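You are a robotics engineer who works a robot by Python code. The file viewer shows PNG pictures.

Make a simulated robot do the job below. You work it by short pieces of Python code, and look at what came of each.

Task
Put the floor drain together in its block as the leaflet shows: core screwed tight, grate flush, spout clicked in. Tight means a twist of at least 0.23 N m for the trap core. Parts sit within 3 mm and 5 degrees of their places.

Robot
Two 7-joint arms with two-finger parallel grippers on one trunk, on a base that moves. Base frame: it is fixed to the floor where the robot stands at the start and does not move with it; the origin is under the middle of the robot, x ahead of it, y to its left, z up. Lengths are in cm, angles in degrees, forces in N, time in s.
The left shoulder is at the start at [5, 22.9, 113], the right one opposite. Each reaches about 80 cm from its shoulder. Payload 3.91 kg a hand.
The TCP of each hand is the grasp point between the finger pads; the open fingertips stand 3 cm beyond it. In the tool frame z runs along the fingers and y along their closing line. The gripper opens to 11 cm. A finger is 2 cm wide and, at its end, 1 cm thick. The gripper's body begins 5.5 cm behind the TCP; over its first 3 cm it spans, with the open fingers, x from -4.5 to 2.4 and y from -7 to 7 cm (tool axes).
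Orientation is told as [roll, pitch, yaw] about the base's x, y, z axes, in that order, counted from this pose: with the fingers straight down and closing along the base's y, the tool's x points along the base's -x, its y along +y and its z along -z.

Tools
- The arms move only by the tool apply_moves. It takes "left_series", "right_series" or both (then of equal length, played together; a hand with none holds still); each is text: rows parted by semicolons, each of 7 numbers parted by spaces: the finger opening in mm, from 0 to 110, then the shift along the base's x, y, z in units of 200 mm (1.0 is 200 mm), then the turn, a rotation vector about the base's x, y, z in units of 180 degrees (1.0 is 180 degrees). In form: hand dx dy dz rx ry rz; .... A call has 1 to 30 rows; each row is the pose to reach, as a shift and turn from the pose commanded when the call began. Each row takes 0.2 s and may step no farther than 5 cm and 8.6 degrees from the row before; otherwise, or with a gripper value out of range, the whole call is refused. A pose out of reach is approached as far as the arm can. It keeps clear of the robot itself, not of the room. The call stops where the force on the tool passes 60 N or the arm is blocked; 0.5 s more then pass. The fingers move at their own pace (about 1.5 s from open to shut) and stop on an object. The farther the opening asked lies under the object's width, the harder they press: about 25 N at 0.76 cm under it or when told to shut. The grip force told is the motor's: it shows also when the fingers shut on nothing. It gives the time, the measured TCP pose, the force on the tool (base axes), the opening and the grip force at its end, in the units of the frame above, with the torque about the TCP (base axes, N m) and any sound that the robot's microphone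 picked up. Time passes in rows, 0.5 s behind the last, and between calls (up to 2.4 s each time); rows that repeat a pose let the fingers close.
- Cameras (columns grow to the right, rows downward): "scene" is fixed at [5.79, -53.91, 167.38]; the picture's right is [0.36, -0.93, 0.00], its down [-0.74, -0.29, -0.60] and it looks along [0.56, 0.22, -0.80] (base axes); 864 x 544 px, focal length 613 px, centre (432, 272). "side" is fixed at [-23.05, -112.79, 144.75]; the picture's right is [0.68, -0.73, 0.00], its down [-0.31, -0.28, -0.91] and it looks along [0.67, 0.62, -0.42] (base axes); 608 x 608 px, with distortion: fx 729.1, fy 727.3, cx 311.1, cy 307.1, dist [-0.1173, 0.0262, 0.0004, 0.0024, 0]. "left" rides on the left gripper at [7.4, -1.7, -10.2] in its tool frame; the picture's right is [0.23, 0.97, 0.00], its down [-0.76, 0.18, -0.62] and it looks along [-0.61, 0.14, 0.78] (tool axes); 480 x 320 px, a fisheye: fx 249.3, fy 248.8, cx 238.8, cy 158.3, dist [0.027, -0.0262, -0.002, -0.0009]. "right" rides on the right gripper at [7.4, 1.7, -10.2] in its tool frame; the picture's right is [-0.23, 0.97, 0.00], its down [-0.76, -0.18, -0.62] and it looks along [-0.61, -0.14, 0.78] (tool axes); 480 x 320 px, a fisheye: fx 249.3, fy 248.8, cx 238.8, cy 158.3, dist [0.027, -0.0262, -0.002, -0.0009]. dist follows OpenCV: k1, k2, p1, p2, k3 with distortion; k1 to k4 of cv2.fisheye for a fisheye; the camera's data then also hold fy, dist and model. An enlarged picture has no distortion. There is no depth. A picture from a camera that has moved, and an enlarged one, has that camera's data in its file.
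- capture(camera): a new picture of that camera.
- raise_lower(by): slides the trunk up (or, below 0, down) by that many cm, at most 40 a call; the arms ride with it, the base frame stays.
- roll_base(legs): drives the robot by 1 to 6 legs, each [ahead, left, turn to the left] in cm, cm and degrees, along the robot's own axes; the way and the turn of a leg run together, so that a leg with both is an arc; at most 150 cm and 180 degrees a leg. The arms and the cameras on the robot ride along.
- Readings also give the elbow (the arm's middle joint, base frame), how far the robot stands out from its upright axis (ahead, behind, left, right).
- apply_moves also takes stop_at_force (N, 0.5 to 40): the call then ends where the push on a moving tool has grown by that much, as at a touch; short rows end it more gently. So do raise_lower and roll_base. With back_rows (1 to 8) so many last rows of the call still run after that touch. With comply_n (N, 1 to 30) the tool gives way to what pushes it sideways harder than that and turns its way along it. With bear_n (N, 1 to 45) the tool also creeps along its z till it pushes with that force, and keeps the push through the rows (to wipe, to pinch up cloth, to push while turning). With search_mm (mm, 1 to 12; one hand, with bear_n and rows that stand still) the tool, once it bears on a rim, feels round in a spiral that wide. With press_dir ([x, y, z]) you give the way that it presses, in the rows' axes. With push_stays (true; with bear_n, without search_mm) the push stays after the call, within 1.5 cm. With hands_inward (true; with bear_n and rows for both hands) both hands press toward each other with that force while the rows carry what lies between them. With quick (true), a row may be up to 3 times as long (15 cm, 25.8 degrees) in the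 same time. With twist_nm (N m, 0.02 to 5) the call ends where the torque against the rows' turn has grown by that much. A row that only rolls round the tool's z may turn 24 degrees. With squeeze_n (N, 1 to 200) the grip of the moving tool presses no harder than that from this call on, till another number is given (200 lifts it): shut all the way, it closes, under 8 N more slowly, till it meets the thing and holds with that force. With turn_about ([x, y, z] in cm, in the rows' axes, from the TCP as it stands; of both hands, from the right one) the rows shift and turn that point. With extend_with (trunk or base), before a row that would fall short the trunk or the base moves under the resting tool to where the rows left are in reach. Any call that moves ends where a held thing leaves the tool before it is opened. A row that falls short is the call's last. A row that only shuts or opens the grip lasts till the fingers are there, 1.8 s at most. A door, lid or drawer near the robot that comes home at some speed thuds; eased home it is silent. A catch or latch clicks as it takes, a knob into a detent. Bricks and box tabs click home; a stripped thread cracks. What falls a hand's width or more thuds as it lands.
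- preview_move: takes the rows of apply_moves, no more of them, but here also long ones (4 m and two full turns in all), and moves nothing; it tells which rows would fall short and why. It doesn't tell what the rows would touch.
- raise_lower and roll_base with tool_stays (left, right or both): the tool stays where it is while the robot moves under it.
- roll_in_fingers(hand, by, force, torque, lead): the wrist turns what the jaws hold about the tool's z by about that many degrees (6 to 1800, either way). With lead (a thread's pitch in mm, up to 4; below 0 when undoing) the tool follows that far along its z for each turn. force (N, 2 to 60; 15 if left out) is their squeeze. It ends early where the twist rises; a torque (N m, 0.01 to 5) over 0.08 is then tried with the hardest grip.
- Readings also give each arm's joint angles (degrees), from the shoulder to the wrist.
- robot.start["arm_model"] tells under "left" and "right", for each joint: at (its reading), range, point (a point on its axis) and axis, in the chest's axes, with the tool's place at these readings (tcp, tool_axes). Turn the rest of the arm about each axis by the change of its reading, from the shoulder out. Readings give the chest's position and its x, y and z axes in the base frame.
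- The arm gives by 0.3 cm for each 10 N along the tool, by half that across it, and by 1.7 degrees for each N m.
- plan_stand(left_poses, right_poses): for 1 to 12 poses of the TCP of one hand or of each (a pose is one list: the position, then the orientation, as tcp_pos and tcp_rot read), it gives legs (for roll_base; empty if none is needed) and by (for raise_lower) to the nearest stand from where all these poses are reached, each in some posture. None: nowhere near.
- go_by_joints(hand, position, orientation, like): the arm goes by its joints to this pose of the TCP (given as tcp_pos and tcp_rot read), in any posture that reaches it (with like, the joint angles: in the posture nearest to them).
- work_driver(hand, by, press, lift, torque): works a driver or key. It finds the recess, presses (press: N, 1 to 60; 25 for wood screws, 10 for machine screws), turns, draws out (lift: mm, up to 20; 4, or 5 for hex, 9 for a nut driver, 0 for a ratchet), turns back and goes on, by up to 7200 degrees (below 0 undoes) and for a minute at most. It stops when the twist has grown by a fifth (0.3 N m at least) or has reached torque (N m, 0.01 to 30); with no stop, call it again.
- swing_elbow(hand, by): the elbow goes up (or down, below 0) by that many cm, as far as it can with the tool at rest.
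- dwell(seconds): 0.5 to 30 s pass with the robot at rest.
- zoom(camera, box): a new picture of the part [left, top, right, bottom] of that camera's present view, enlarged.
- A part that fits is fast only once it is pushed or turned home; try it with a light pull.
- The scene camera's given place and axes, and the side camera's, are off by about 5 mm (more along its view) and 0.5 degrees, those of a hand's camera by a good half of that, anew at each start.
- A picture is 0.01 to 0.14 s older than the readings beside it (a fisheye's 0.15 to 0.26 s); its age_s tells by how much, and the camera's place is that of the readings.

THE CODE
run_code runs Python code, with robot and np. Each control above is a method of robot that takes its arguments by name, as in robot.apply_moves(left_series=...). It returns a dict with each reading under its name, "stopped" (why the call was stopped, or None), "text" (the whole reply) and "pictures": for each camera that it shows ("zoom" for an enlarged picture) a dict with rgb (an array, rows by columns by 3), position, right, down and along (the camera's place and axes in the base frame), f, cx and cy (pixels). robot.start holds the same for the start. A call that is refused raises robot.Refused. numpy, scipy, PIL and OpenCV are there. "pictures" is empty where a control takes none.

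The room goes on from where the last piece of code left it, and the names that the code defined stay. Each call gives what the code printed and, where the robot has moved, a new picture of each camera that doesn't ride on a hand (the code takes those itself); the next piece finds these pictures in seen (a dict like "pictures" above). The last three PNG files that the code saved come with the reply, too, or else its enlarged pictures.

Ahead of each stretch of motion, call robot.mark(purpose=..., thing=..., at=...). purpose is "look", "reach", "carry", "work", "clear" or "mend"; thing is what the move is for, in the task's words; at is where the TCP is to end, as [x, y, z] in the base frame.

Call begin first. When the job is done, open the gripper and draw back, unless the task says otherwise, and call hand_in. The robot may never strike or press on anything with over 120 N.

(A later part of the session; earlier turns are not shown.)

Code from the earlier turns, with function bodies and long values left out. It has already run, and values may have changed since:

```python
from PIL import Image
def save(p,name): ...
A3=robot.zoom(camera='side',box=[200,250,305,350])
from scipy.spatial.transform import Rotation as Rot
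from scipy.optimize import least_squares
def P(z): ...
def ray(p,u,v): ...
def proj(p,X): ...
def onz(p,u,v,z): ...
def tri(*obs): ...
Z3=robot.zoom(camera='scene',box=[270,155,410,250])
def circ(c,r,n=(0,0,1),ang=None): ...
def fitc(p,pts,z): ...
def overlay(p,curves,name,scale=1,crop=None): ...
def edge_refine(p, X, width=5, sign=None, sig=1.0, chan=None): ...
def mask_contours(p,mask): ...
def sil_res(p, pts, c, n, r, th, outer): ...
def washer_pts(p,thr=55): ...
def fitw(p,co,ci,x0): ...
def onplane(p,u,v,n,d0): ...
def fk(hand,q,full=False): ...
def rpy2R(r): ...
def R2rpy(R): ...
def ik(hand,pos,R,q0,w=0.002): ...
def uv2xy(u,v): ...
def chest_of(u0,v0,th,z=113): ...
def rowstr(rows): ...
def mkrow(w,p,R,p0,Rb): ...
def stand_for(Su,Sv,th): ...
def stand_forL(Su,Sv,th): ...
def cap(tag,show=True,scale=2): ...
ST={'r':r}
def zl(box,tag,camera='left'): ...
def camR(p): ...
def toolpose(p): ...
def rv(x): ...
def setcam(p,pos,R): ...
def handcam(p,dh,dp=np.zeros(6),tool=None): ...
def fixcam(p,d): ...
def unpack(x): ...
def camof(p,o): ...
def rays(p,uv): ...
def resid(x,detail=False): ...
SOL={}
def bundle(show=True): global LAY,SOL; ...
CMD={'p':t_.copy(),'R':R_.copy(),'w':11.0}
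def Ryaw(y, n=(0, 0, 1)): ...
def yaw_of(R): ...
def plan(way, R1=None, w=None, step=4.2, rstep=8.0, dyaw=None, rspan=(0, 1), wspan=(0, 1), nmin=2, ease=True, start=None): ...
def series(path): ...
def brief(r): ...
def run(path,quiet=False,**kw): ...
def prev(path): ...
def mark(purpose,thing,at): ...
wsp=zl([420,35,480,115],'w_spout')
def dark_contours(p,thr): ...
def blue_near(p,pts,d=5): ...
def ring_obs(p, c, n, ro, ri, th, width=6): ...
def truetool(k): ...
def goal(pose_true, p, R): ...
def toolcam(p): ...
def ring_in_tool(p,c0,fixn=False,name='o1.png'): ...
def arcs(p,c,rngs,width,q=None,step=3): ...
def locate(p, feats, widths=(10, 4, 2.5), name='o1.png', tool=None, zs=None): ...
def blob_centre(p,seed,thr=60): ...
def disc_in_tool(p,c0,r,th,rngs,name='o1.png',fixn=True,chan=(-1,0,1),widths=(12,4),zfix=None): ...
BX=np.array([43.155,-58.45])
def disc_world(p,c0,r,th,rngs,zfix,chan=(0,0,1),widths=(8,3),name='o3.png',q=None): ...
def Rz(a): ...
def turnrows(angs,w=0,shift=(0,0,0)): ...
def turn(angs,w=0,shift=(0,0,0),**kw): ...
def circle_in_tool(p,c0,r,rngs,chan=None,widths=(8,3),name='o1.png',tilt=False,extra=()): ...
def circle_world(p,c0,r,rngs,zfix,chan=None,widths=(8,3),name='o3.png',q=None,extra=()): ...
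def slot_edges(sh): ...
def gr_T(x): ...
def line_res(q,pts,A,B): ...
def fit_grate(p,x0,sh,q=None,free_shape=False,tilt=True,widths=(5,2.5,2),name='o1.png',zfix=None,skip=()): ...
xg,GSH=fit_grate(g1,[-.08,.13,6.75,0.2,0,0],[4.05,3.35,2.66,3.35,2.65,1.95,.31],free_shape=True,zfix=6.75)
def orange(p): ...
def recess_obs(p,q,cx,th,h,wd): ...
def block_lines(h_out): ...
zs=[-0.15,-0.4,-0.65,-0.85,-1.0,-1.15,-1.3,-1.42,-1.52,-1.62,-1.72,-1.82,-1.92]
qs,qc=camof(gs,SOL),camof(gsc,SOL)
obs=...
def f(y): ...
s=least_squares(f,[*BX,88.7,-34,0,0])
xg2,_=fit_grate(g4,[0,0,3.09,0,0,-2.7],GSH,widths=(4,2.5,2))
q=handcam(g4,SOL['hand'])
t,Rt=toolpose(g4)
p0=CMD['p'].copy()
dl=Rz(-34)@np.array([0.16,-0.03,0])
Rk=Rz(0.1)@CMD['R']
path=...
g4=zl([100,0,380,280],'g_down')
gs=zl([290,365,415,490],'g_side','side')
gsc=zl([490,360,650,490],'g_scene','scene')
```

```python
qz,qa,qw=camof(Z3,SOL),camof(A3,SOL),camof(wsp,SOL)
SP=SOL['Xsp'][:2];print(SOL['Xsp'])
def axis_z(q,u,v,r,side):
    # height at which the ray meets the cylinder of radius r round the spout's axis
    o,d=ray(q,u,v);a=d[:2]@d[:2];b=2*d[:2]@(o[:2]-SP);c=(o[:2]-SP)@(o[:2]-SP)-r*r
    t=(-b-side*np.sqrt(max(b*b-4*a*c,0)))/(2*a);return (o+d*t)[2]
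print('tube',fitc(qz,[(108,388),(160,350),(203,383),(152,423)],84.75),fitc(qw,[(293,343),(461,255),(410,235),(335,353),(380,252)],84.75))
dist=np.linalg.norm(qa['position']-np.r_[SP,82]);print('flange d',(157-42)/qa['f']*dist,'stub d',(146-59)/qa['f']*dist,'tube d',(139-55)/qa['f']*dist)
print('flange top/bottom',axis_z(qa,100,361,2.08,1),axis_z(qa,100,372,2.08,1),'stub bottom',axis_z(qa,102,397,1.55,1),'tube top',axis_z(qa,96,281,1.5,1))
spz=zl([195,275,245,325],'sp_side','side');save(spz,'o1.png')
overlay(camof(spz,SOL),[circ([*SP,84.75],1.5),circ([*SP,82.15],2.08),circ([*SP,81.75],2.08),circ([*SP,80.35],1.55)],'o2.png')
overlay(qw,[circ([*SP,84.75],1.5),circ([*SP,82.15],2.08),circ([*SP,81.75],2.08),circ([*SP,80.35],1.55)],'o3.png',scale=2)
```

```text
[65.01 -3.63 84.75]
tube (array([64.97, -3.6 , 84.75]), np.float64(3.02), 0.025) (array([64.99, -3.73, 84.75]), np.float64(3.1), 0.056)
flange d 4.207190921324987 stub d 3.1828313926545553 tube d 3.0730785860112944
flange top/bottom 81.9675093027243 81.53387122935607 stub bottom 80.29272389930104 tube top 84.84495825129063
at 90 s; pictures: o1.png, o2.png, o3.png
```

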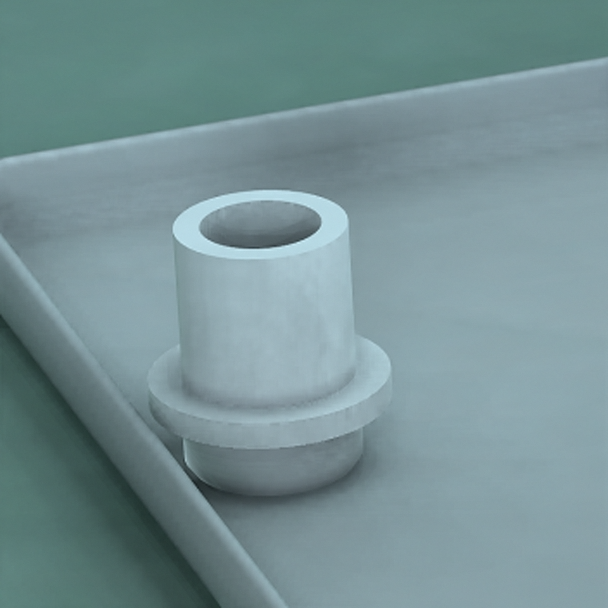

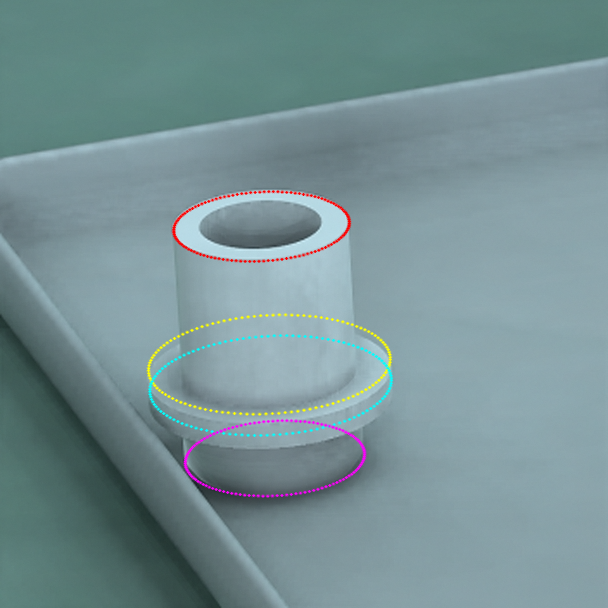

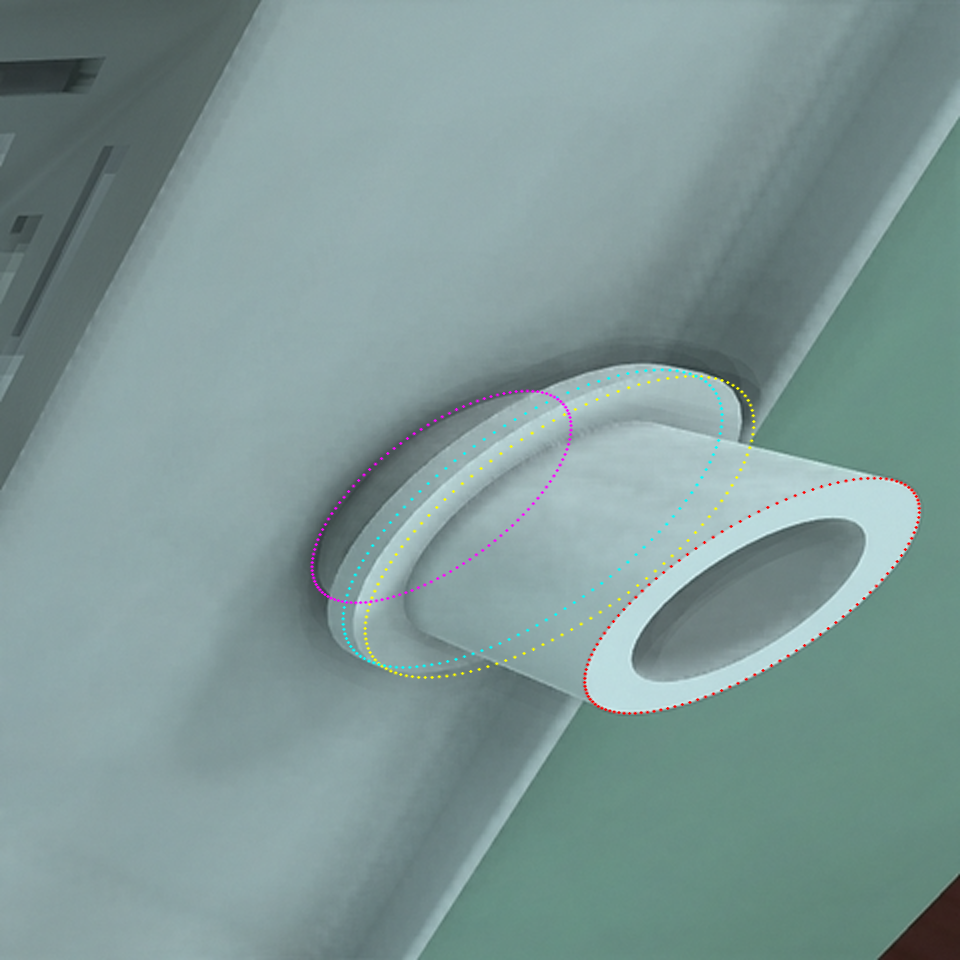

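```python
p0=CMD['p'].copy();R0_=CMD['R'].copy()
st=dict(p=p0,R=R0_,w=5.2)
path=[(5.2,p0,R0_)]+plan([p0+[0,0,2.8],p0+[1.5,3.0,4.6],(55.5,-31,95),(63.8,-7.5,92.3),np.r_[SP,89.6]],Ryaw(25),w=5.0,rspan=(0.1,0.95),start=st)
if prev(path):
    mark('reach','spout',np.r_[SP,85.0])
    run(path)
    s1=zl([170,50,310,190],'sp_hov')
    x=circle_in_tool(s1,[0,0,4.85],1.5,[(0,357)],extra=(1.0,),widths=(14,4,2))
    gs=zl([290,365,415,490],'g_side','side');save(gs,'o2.png')
    gsc=zl([490,360,650,490],'g_scene','scene');save(gsc,'o3.png')
```

```text
19 rows: every row is in reach
{'t': 94.8, 'stopped': None, 'tcp_pos': [65.05, -3.65, 89.54], 'tcp_rot': [0.1, 0.0, 25.0], 'wrist_force': [-0.1, -0.1, -0.3], 'ft_torque': [0.02, -0.03, 0.02], 'gripper_width': 5.09, 'finger_force': 0.0, 'joint angles': [86.3, 119.2, -97.1, 119.3, -93.4, 80.3, -99.3], 'elbow': [47.12, 20.1, 113.84]}
  > left joints allow a turn about the tool's z of: [70.0, -270.0]
  cmd [65.01 -3.63 89.6 ] meas-cmd [ 0.04 -0.02 -0.06] [ 0.09  0.04 -0.  ]
circle in tool [0.065, 0.045, 4.843, -0.0, 0.0] 0.004
at 95 s; pictures: scene, side, o1.png, o2.png, o3.png
```

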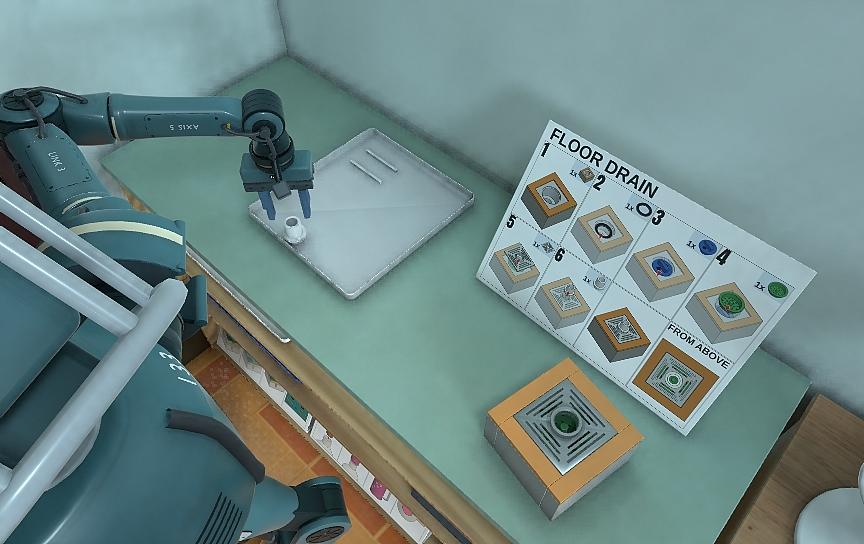

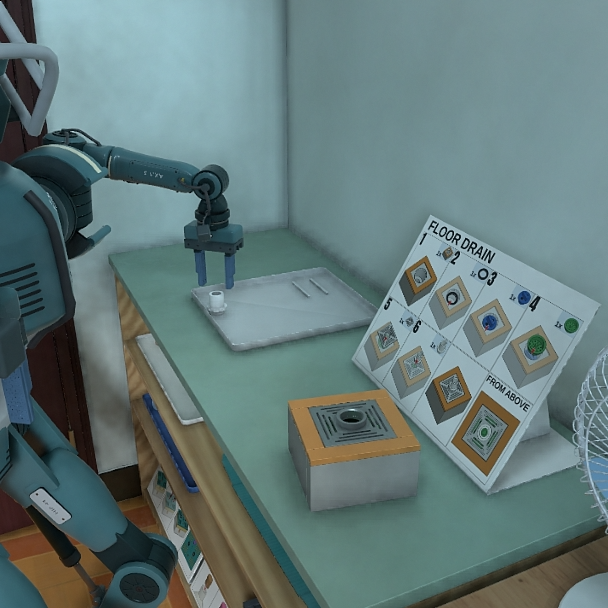

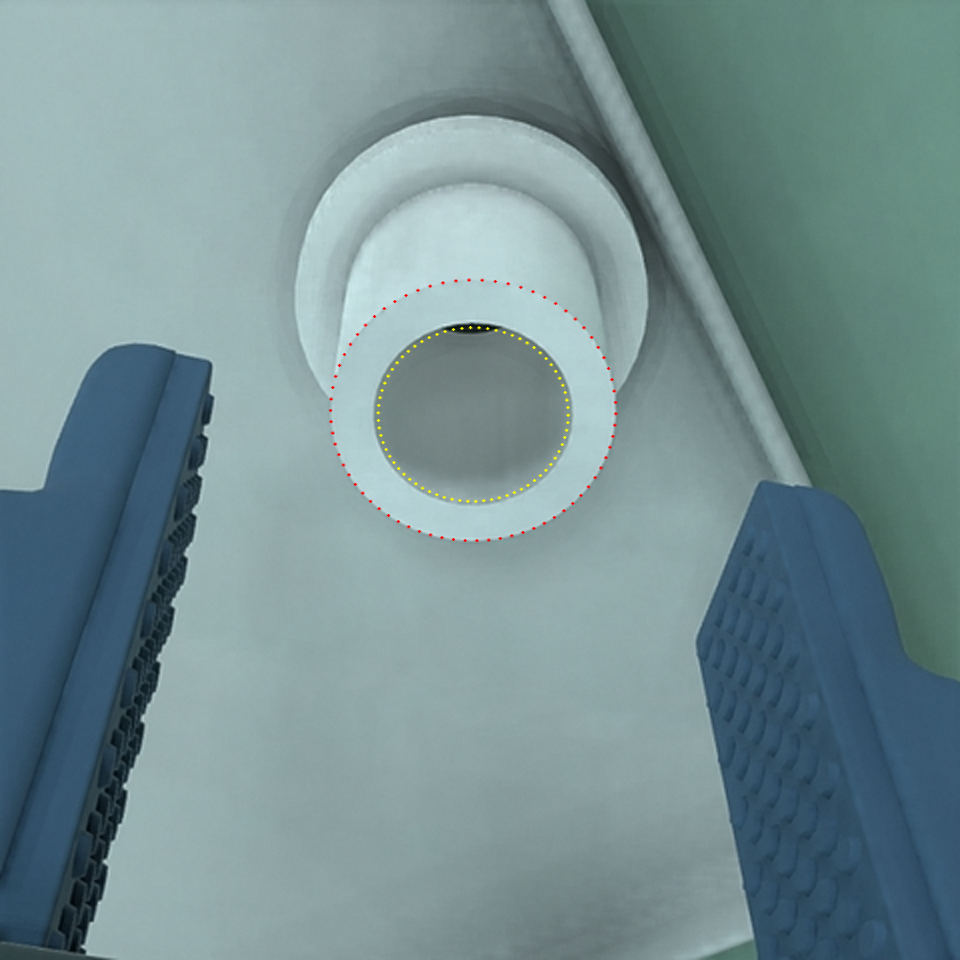

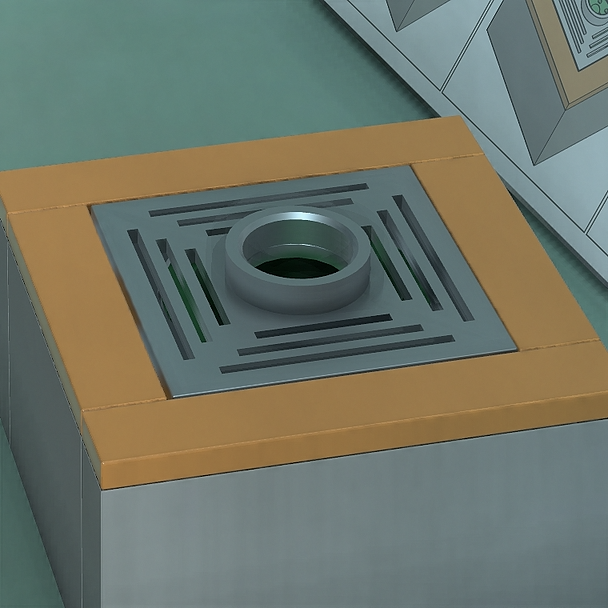

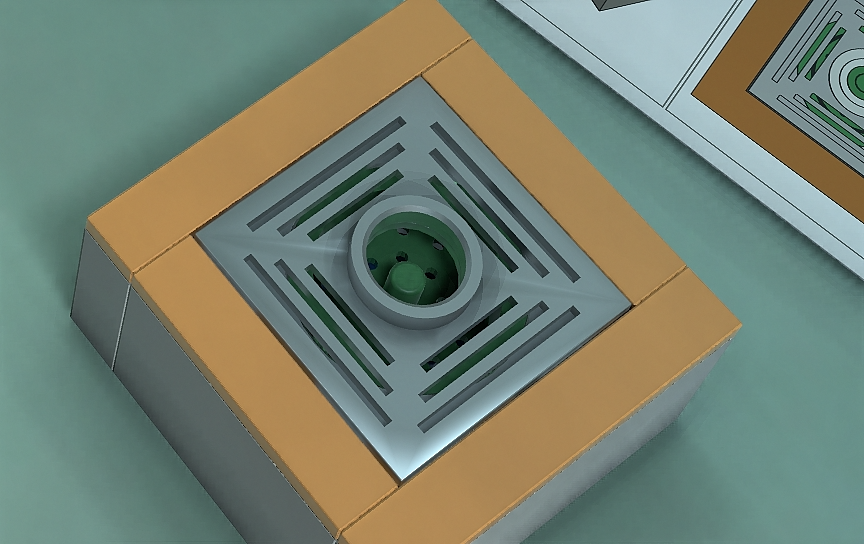

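```python
qs,qc=camof(gs,SOL),camof(gsc,SOL)
for p,q in ((gs,qs),(gsc,qc)):
    xx,_=fit_grate(p,[*BX,88.47,-34,0,0],GSH,q=q,zfix=88.47,tilt=False,widths=(4,2.5),name='o2.png' if p is gs else 'o3.png');print(xx[:2]-BX)
for z in (89.4,89.5,89.6):
    print(z,circle_world(gs,[*BX,z],2.08,[(0,357)],z,widths=(4,2),name='o2.png',extra=(1.75,)),circle_world(gsc,[*BX,z],2.08,[(0,357)],z,widths=(4,2),name='o3.png',extra=(1.75,)))
t,Rt=toolpose(s1)
gp,gR=goal((t,Rt),t+Rt@np.array([.065,.045,7.64])+[0,0,3.1],Ryaw(25.0))
path=plan([gp],gR,w=4.2,step=1.9,rspan=(0,.6))
path+=[(3.9,gp,gR),(2.0,gp,gR)]
r=run(path)
s2=zl([170,90,310,230],'sp_grip')
x=circle_in_tool(s2,[0,0,0.3],1.5,[(-60,60),(120,240)],extra=(1.04,),widths=(14,4,2))
```

```text
grate [42.623, -58.948, 89.0, -33.781, -0.0, -0.0] shape [4.06, 3.366, 2.674, 3.35, 2.65, 1.95, 0.33] 0.0009 322
[-0.53 -0.5 ]
grate [42.94, -58.425, 89.074, -33.801, 0.0, 0.0] shape [4.06, 3.366, 2.674, 3.35, 2.65, 1.95, 0.33] 0.0001 339
[-0.22  0.03]
89.4 (array([ 43.32, -58.38,  89.4 ]), 0.01696268139533119) (array([ 43.26, -58.47,  89.4 ]), 0.015305948471055597)
89.5 (array([ 43.2 , -58.48,  89.5 ]), 0.01402289813653157) (array([ 43.21, -58.46,  89.5 ]), 0.014301840947048117)
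89.6 (array([ 43.08, -58.57,  89.6 ]), 0.0077532834734994616) (array([ 43.16, -58.45,  89.6 ]), 0.008304039222714499)
{'t': 97.0, 'stopped': None, 'tcp_pos': [64.93, -3.63, 85.21], 'tcp_rot': [-0.3, 0.1, 24.7], 'wrist_force': [0.2, -0.9, 0.8], 'ft_torque': [0.0, 0.01, 0.0], 'gripper_width': 2.83, 'finger_force': 20.4, 'joint angles': [85.5, 117.4, -105.4, 117.8, -97.2, 71.7, -98.7], 'elbow': [47.65, 19.19, 113.61]}
  > left_mean force: [-0.24, -0.13, 0.22]
  > left joints allow a turn about the tool's z of: [70.0, -270.0]
  cmd [64.91 -3.6  85.06] meas-cmd [ 0.02 -0.03  0.15] [-0.25  0.1  -0.25]
circle in tool [-0.054, 0.021, 0.351, -0.0, -0.0] 0.004
at 97 s; pictures: scene, side, o2.png, o3.png, o1.png
```

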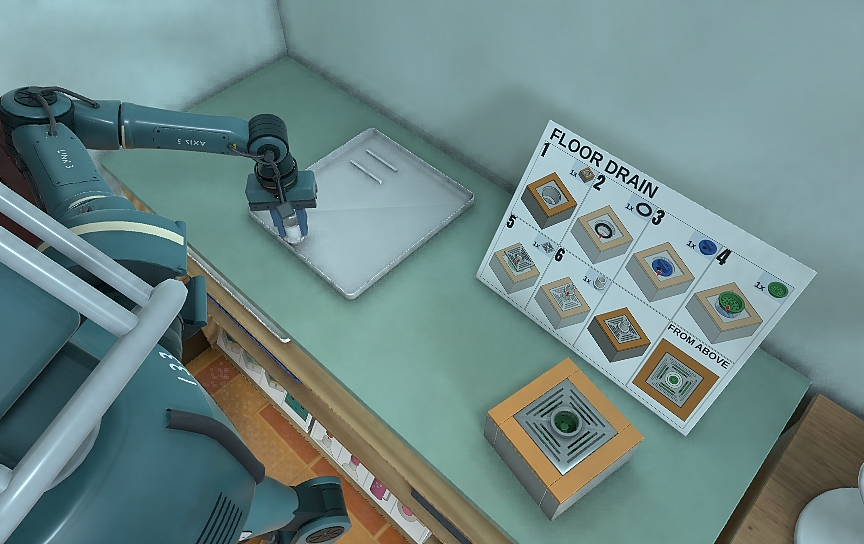

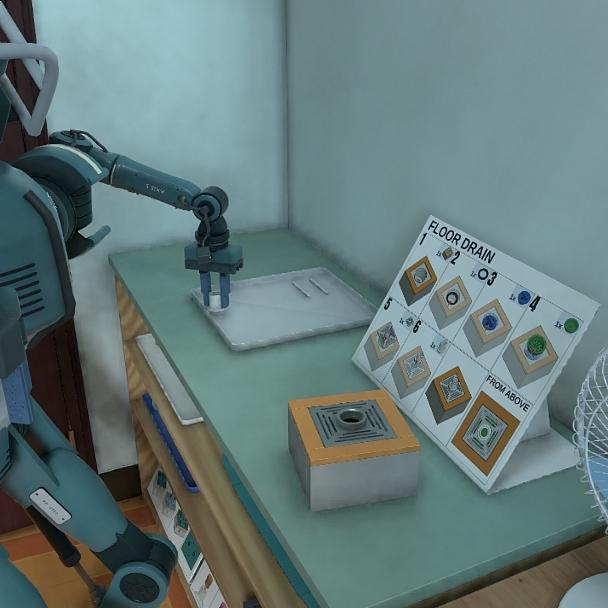

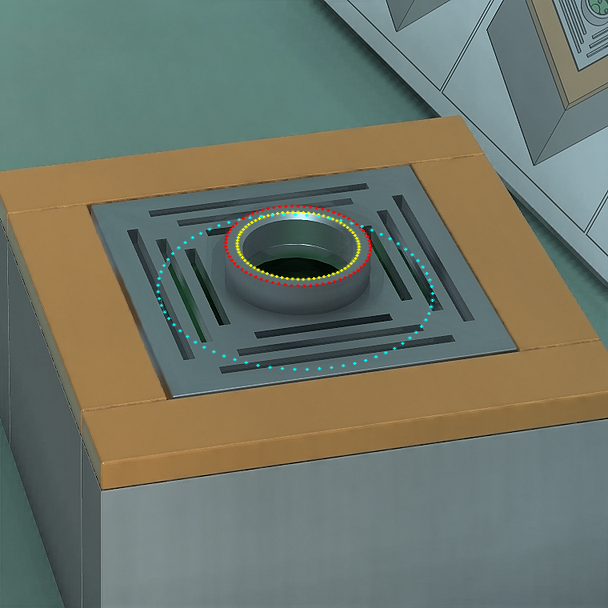

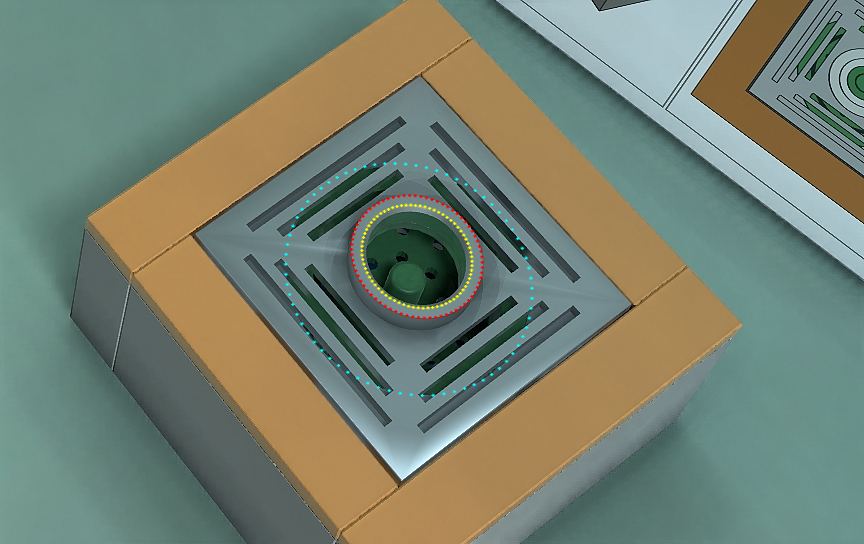

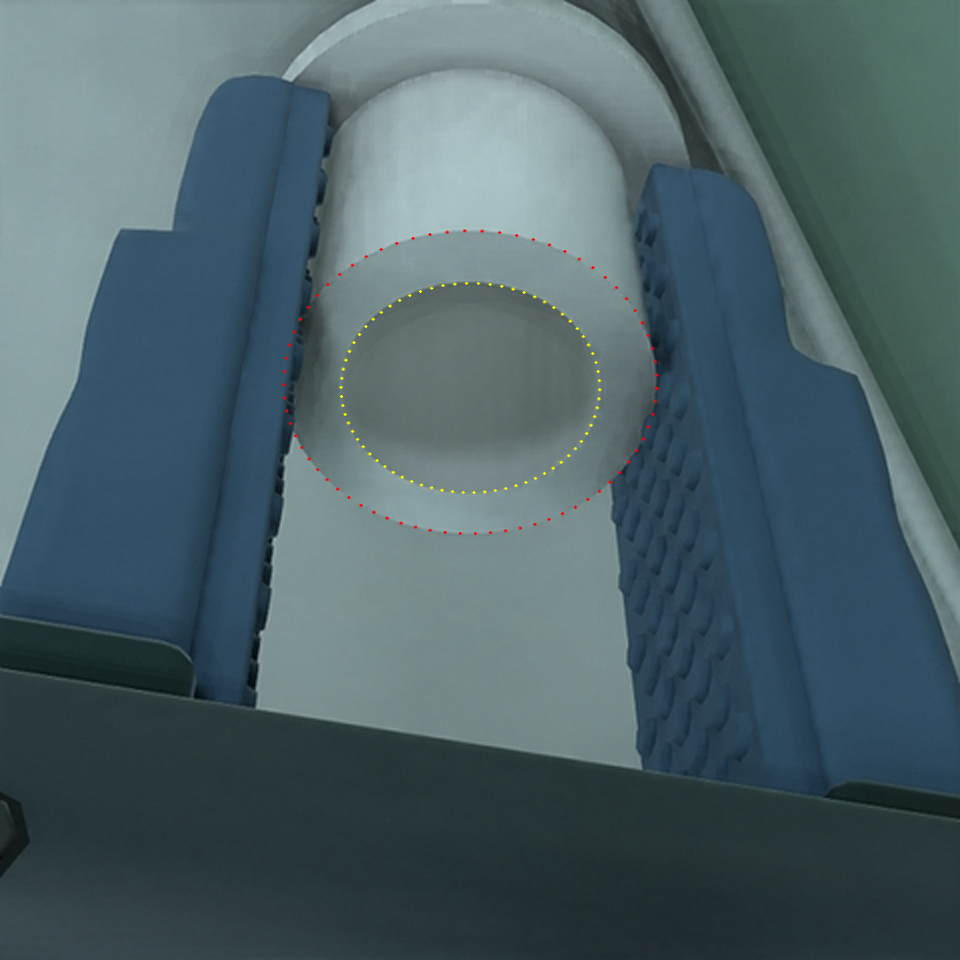

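```python
BO=np.array([43.2,-58.47]);ZBO=89.5
p0=CMD['p'].copy()
path=plan([p0+[0,0,2.5],p0+[-1.5,-4.5,8],(55,-31,97),(45.2,-53.8,97),np.r_[BO-[.04,-.03],94.9]],Ryaw(-34.0),w=0,wspan=(0,0.05),rspan=(0.05,0.92),step=4.2)
if prev(path):
    mark('carry','spout',np.r_[BO,93.1])
    run(path)
    s3=zl([130,20,350,240],'sp_over')
    x=circle_in_tool(s3,[-.05,0.02,0.35],1.5,[(-60,60),(120,240)],extra=(1.04,),widths=(4,2))
    ss=zl([315,370,390,445],'sp_side','side');save(ss,'o2.png')
    ssc=zl([510,375,630,465],'sp_scene','scene');save(ssc,'o3.png')
```

```text
19 rows: every row is in reach
{'t': 101.3, 'stopped': None, 'tcp_pos': [43.18, -58.36, 94.79], 'tcp_rot': [0.1, 0.0, -34.1], 'wrist_force': [-0.2, 1.3, 0.0], 'ft_torque': [-0.02, 0.01, 0.01], 'gripper_width': 2.82, 'finger_force': 20.3, 'joint angles': [89.2, 12.3, -87.1, 69.2, -91.7, 92.4, -101.9], 'elbow': [52.45, -29.85, 112.79]}
  > left joints allow a turn about the tool's z of: [70.0, -270.0]
  cmd [ 43.16 -58.44  94.9 ] meas-cmd [ 0.02  0.08 -0.11] [ 0.08 -0.06 -0.1 ]
circle in tool [-0.06, 0.016, 0.368, -0.0, -0.0] 0.006
at 101 s; pictures: scene, side, o1.png, o2.png, o3.png
```

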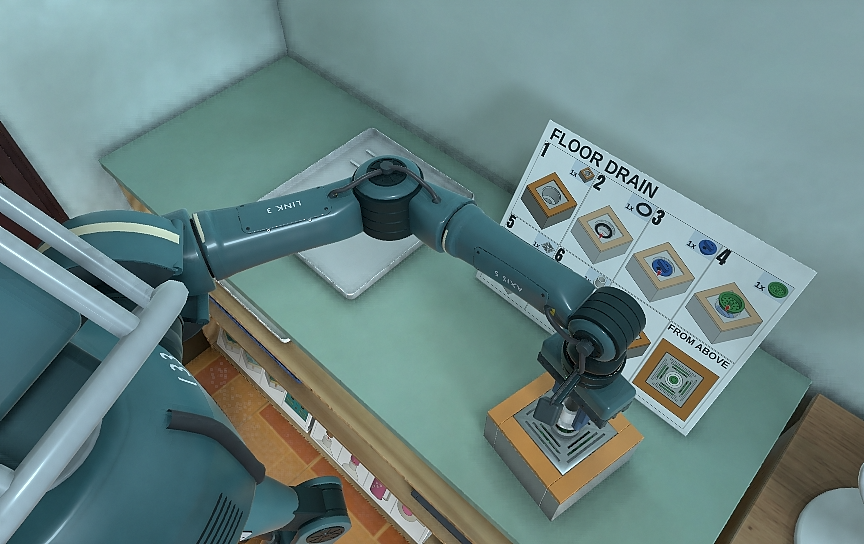

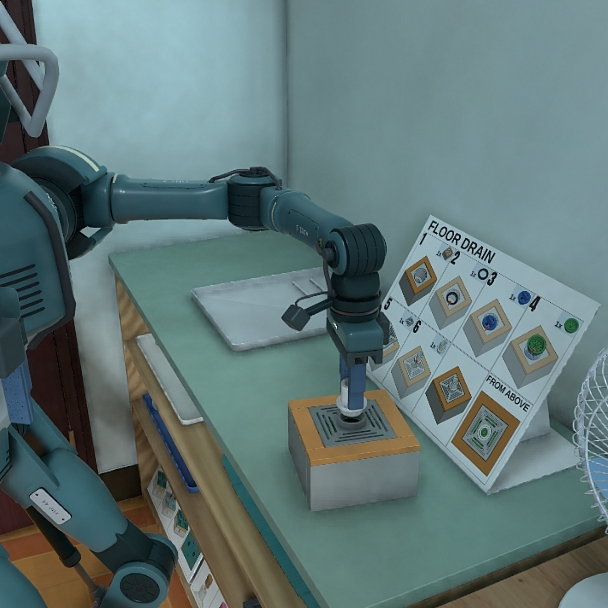

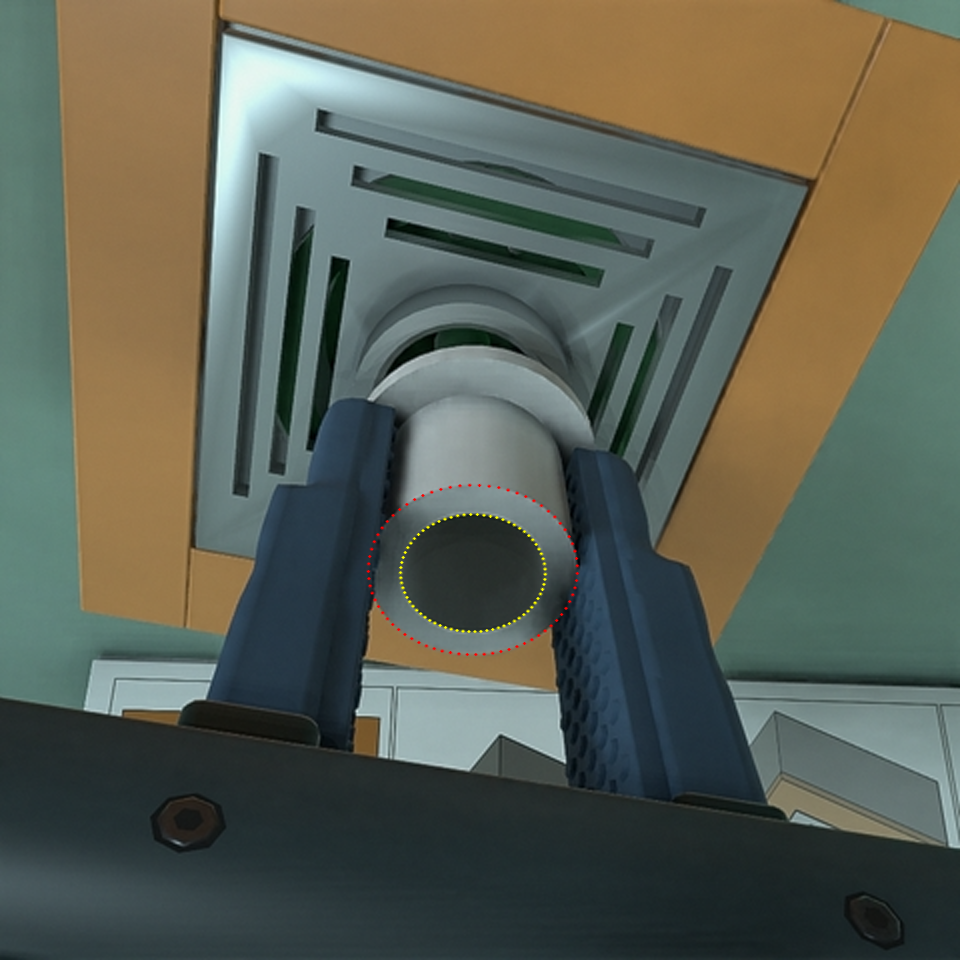

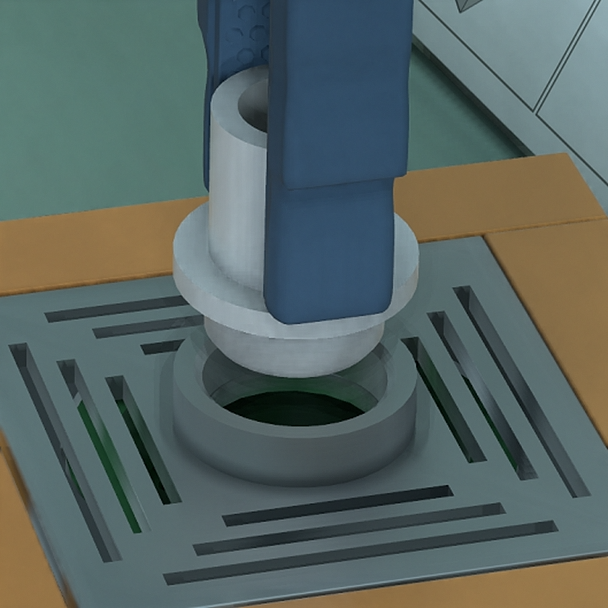

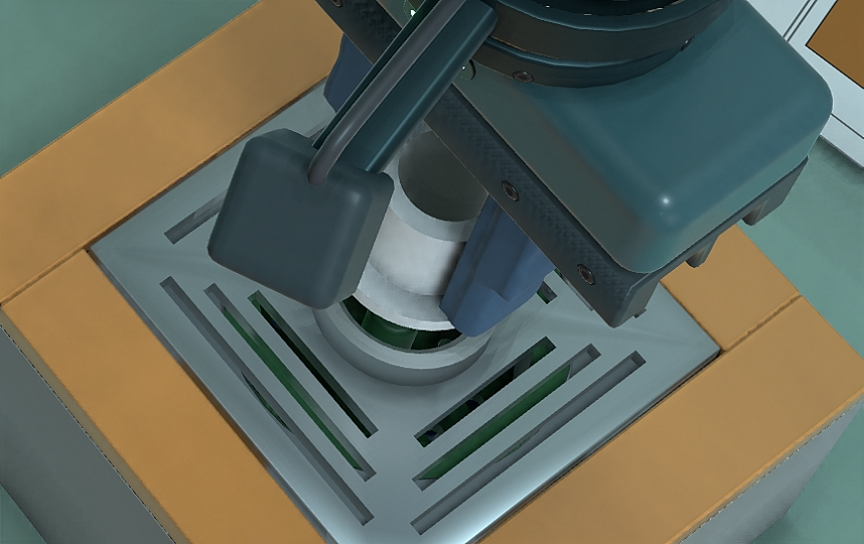

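```python
xg3,_=fit_grate(s3,[0,0,6.35,0,0,0],GSH,widths=(6,3,2),skip=(2,))
t,Rt=toolpose(s3)
spb=np.array([-.055,0.005,4.77]);dd=Rt@(xg3[:3]-spb);print('hand cam: move',dd,'block axes',Rz(34)@dd)
zf=t[2]-3.15
a,e=circle_world(ss,[*BO,89.5],2.08,[(130,320)],89.5,widths=(5,2),name='o3.png');print('collar',a,e)
for z in (91.6,91.7,91.8):
    b=disc_world(ss,[*BO,z],2.08,.42,[(100,215),(285,335)],z,chan=(1,1,1),widths=(6,3),name='o2.png');print(b[:2]-a[:2],(b[:2]-a[:2])@[.63,-.78])
```

```text
grate [-0.045, -0.164, 6.418, -0.247, 0.283, -0.124] shape [4.06, 3.366, 2.674, 3.35, 2.65, 1.95, 0.33] 0.007 228
hand cam: move [-0.1  -0.13 -1.65] block axes [-0.01 -0.16 -1.65]
collar [ 43.18 -58.49  89.5 ] 0.006227863883149665
disc world [ 43.16 -58.51  91.6 ] 0.03519720980696617
[-0.02 -0.01] -0.004068733210436051
disc world [ 43.37 -58.27  91.7 ] 0.009800278946346275
[0.19 0.22] -0.05309046055366964
disc world [ 43.25 -58.38  91.8 ] 0.00930191838304495
[0.07 0.12] -0.0470307636155755
at 101 s; pictures: o1.png, o3.png, o2.png
```

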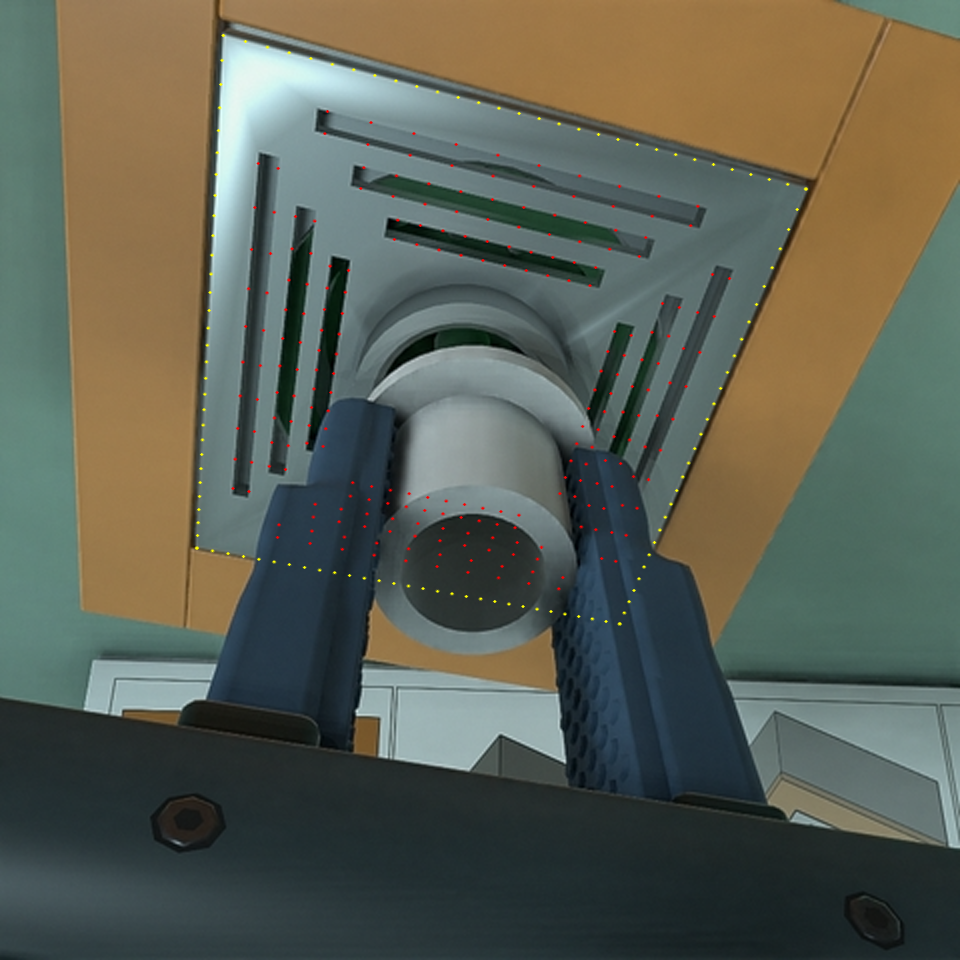

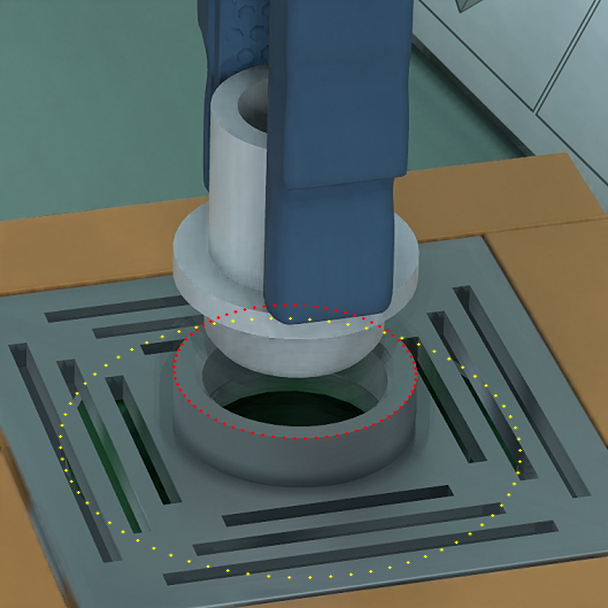

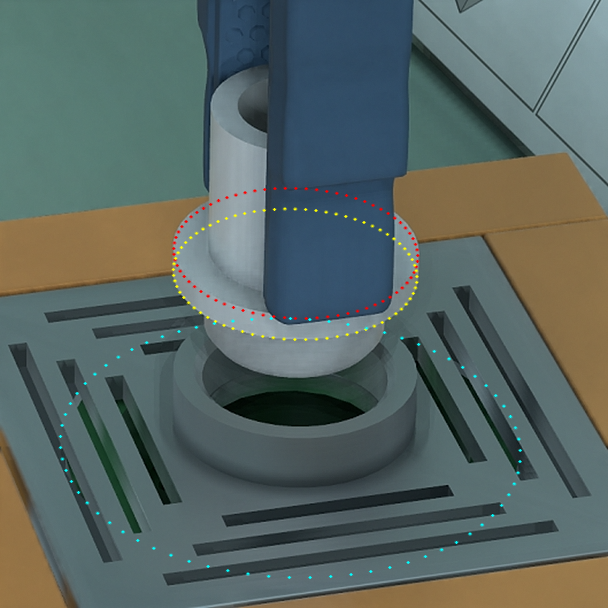

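```python
p0=CMD['p'].copy()+[-0.07,-0.11,0];Rk=CMD['R'].copy();zstart=ST['r']['left_tcp_pos'][2]
mark('work','spout',np.r_[BO,93.1])
zs=[-0.15,-0.4,-0.6,-0.8,-1.0,-1.2,-1.4,-1.6,-1.8,-1.95,-2.1,-2.25,-2.4,-2.55,-2.7,-2.85,-3.0]
r=run([(0,p0+[0,0,z],Rk) for z in zs],stop_at_force=30);CMD['R']=Rk
print('sank',zstart-r['left_tcp_pos'][2])
ss=zl([315,375,390,450],'sp_side','side');save(ss,'o2.png')
s4=zl([130,20,350,240],'sp_in');Image.fromarray(s4['rgb']).resize((960,960),Image.LANCZOS).save('o1.png')
```

```text
{'t': 105.0, 'stopped': None, 'tcp_pos': [43.08, -58.48, 92.96], 'tcp_rot': [0.0, -0.3, -34.0], 'wrist_force': [1.2, 3.7, 21.6], 'ft_torque': [0.19, -0.04, -0.02], 'gripper_width': 2.83, 'finger_force': 21.1, 'joint angles': [87.4, 11.9, -88.0, 68.6, -93.0, 90.4, -102.1], 'elbow': [52.6, -30.08, 111.64]}
  > left joints allow a turn about the tool's z of: [70.0, -270.0]
  > heard: snap
  cmd [ 43.09 -58.55  91.9 ] meas-cmd [-0.01  0.07  1.06] [-0.17 -0.25  0.  ]
sank 1.8300000000000125
at 105 s; pictures: scene, side, o2.png, o1.png
```

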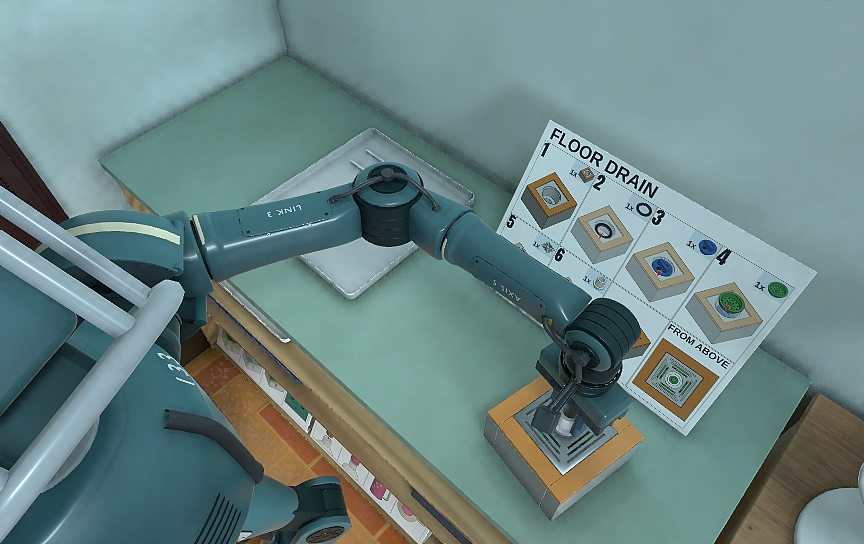

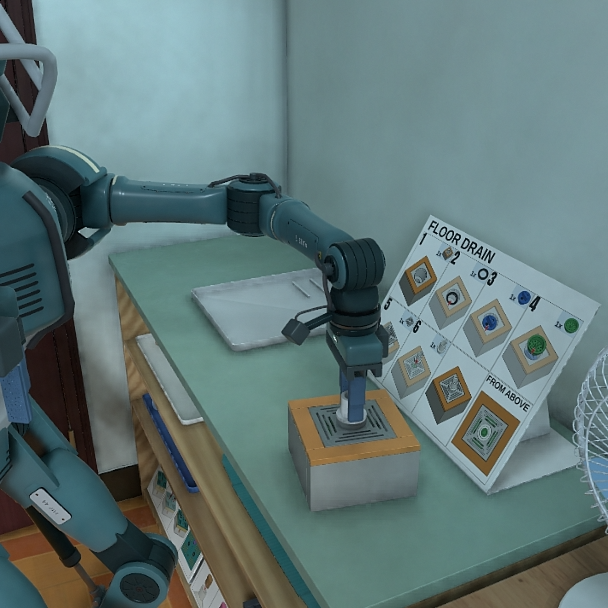

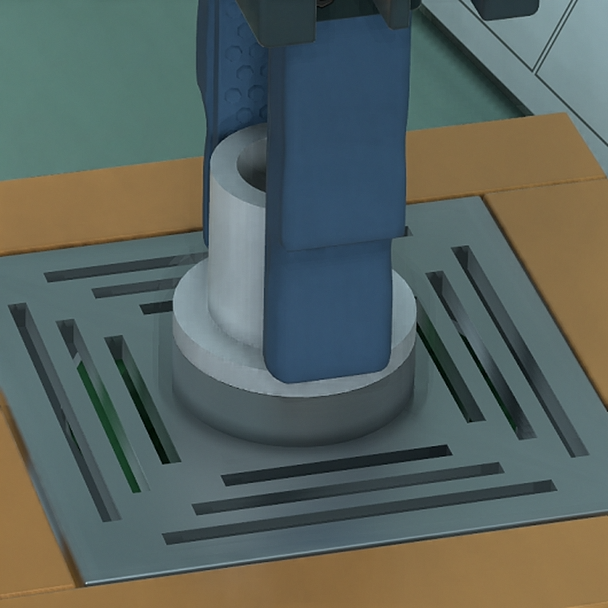

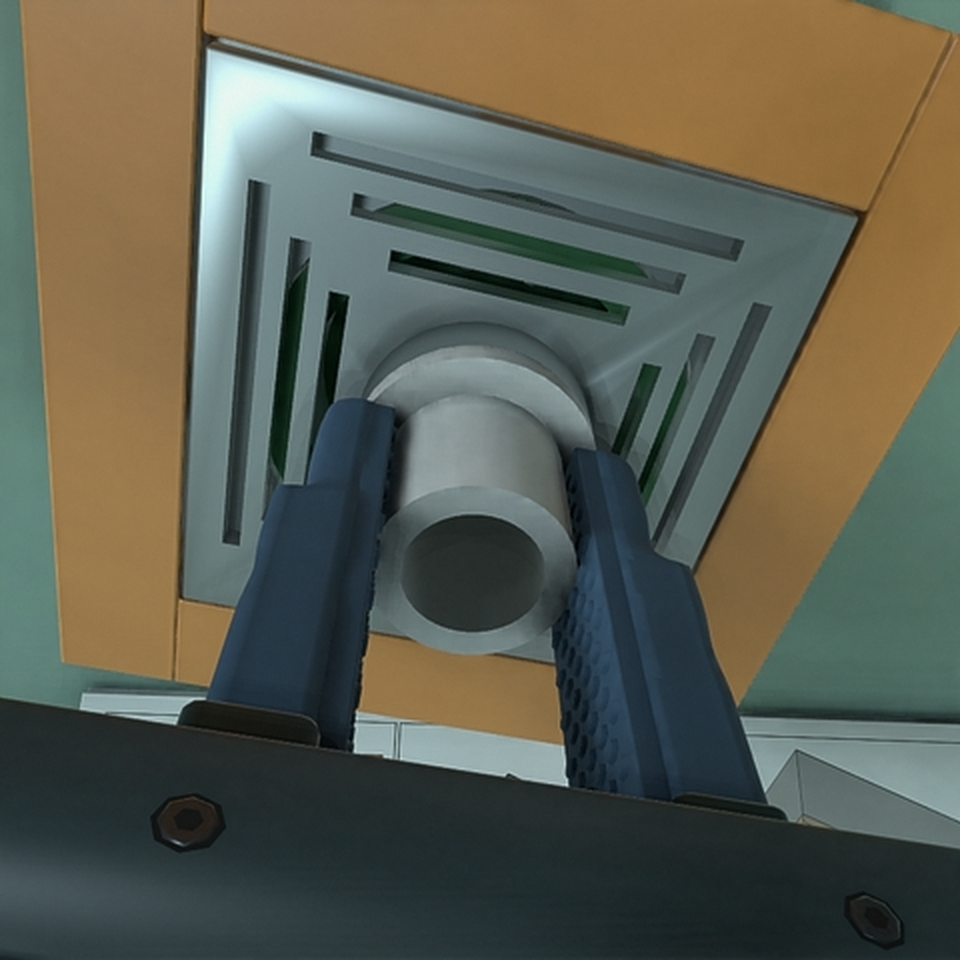

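```python
p0=CMD['p'].copy();mark('work','spout',np.r_[BO,93.3])
path=[(0,p0+[.02*a,.05*a,z],Rk) for a,z in ((.5,.5),(1,.95),(1,1.25),(1,1.43),(1,1.43),(1,1.43))]
r=run(path,stop_at_force=30)
ss2=zl([315,375,390,450],'sp_side2','side');save(ss2,'o2.png')
s5=zl([130,20,350,240],'sp_pull')
xa,_=fit_grate(s4,[0,0,4.6,0,0,0],GSH,widths=(6,3,2),skip=(2,),name='o3.png');xb,_=fit_grate(s5,[0,0,4.6,0,0,0],GSH,widths=(6,3,2),skip=(2,))
```

```text
{'t': 106.5, 'stopped': None, 'tcp_pos': [42.93, -58.59, 93.26], 'tcp_rot': [0.2, 0.1, -34.1], 'wrist_force': [-0.8, 0.2, -2.6], 'ft_torque': [-0.02, -0.02, 0.0], 'gripper_width': 2.82, 'finger_force': 20.5, 'joint angles': [87.7, 12.1, -87.9, 69.1, -92.7, 90.8, -101.8], 'elbow': [52.42, -30.05, 112.02]}
  > left_mean force: [0.48, -0.68, -3.03]
  > left joints allow a turn about the tool's z of: [70.0, -270.0]
  cmd [ 43.11 -58.5   93.33] meas-cmd [-0.18 -0.09 -0.07] [ 0.22 -0.03 -0.1 ]
grate [0.033, 0.013, 4.502, -0.217, 0.073, 0.276] shape [4.06, 3.366, 2.674, 3.35, 2.65, 1.95, 0.33] 0.0062 213
grate [0.044, 0.009, 4.492, -0.163, 0.069, 0.438] shape [4.06, 3.366, 2.674, 3.35, 2.65, 1.95, 0.33] 0.0021 210
at 107 s; pictures: scene, side, o2.png, o3.png, o1.png
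```

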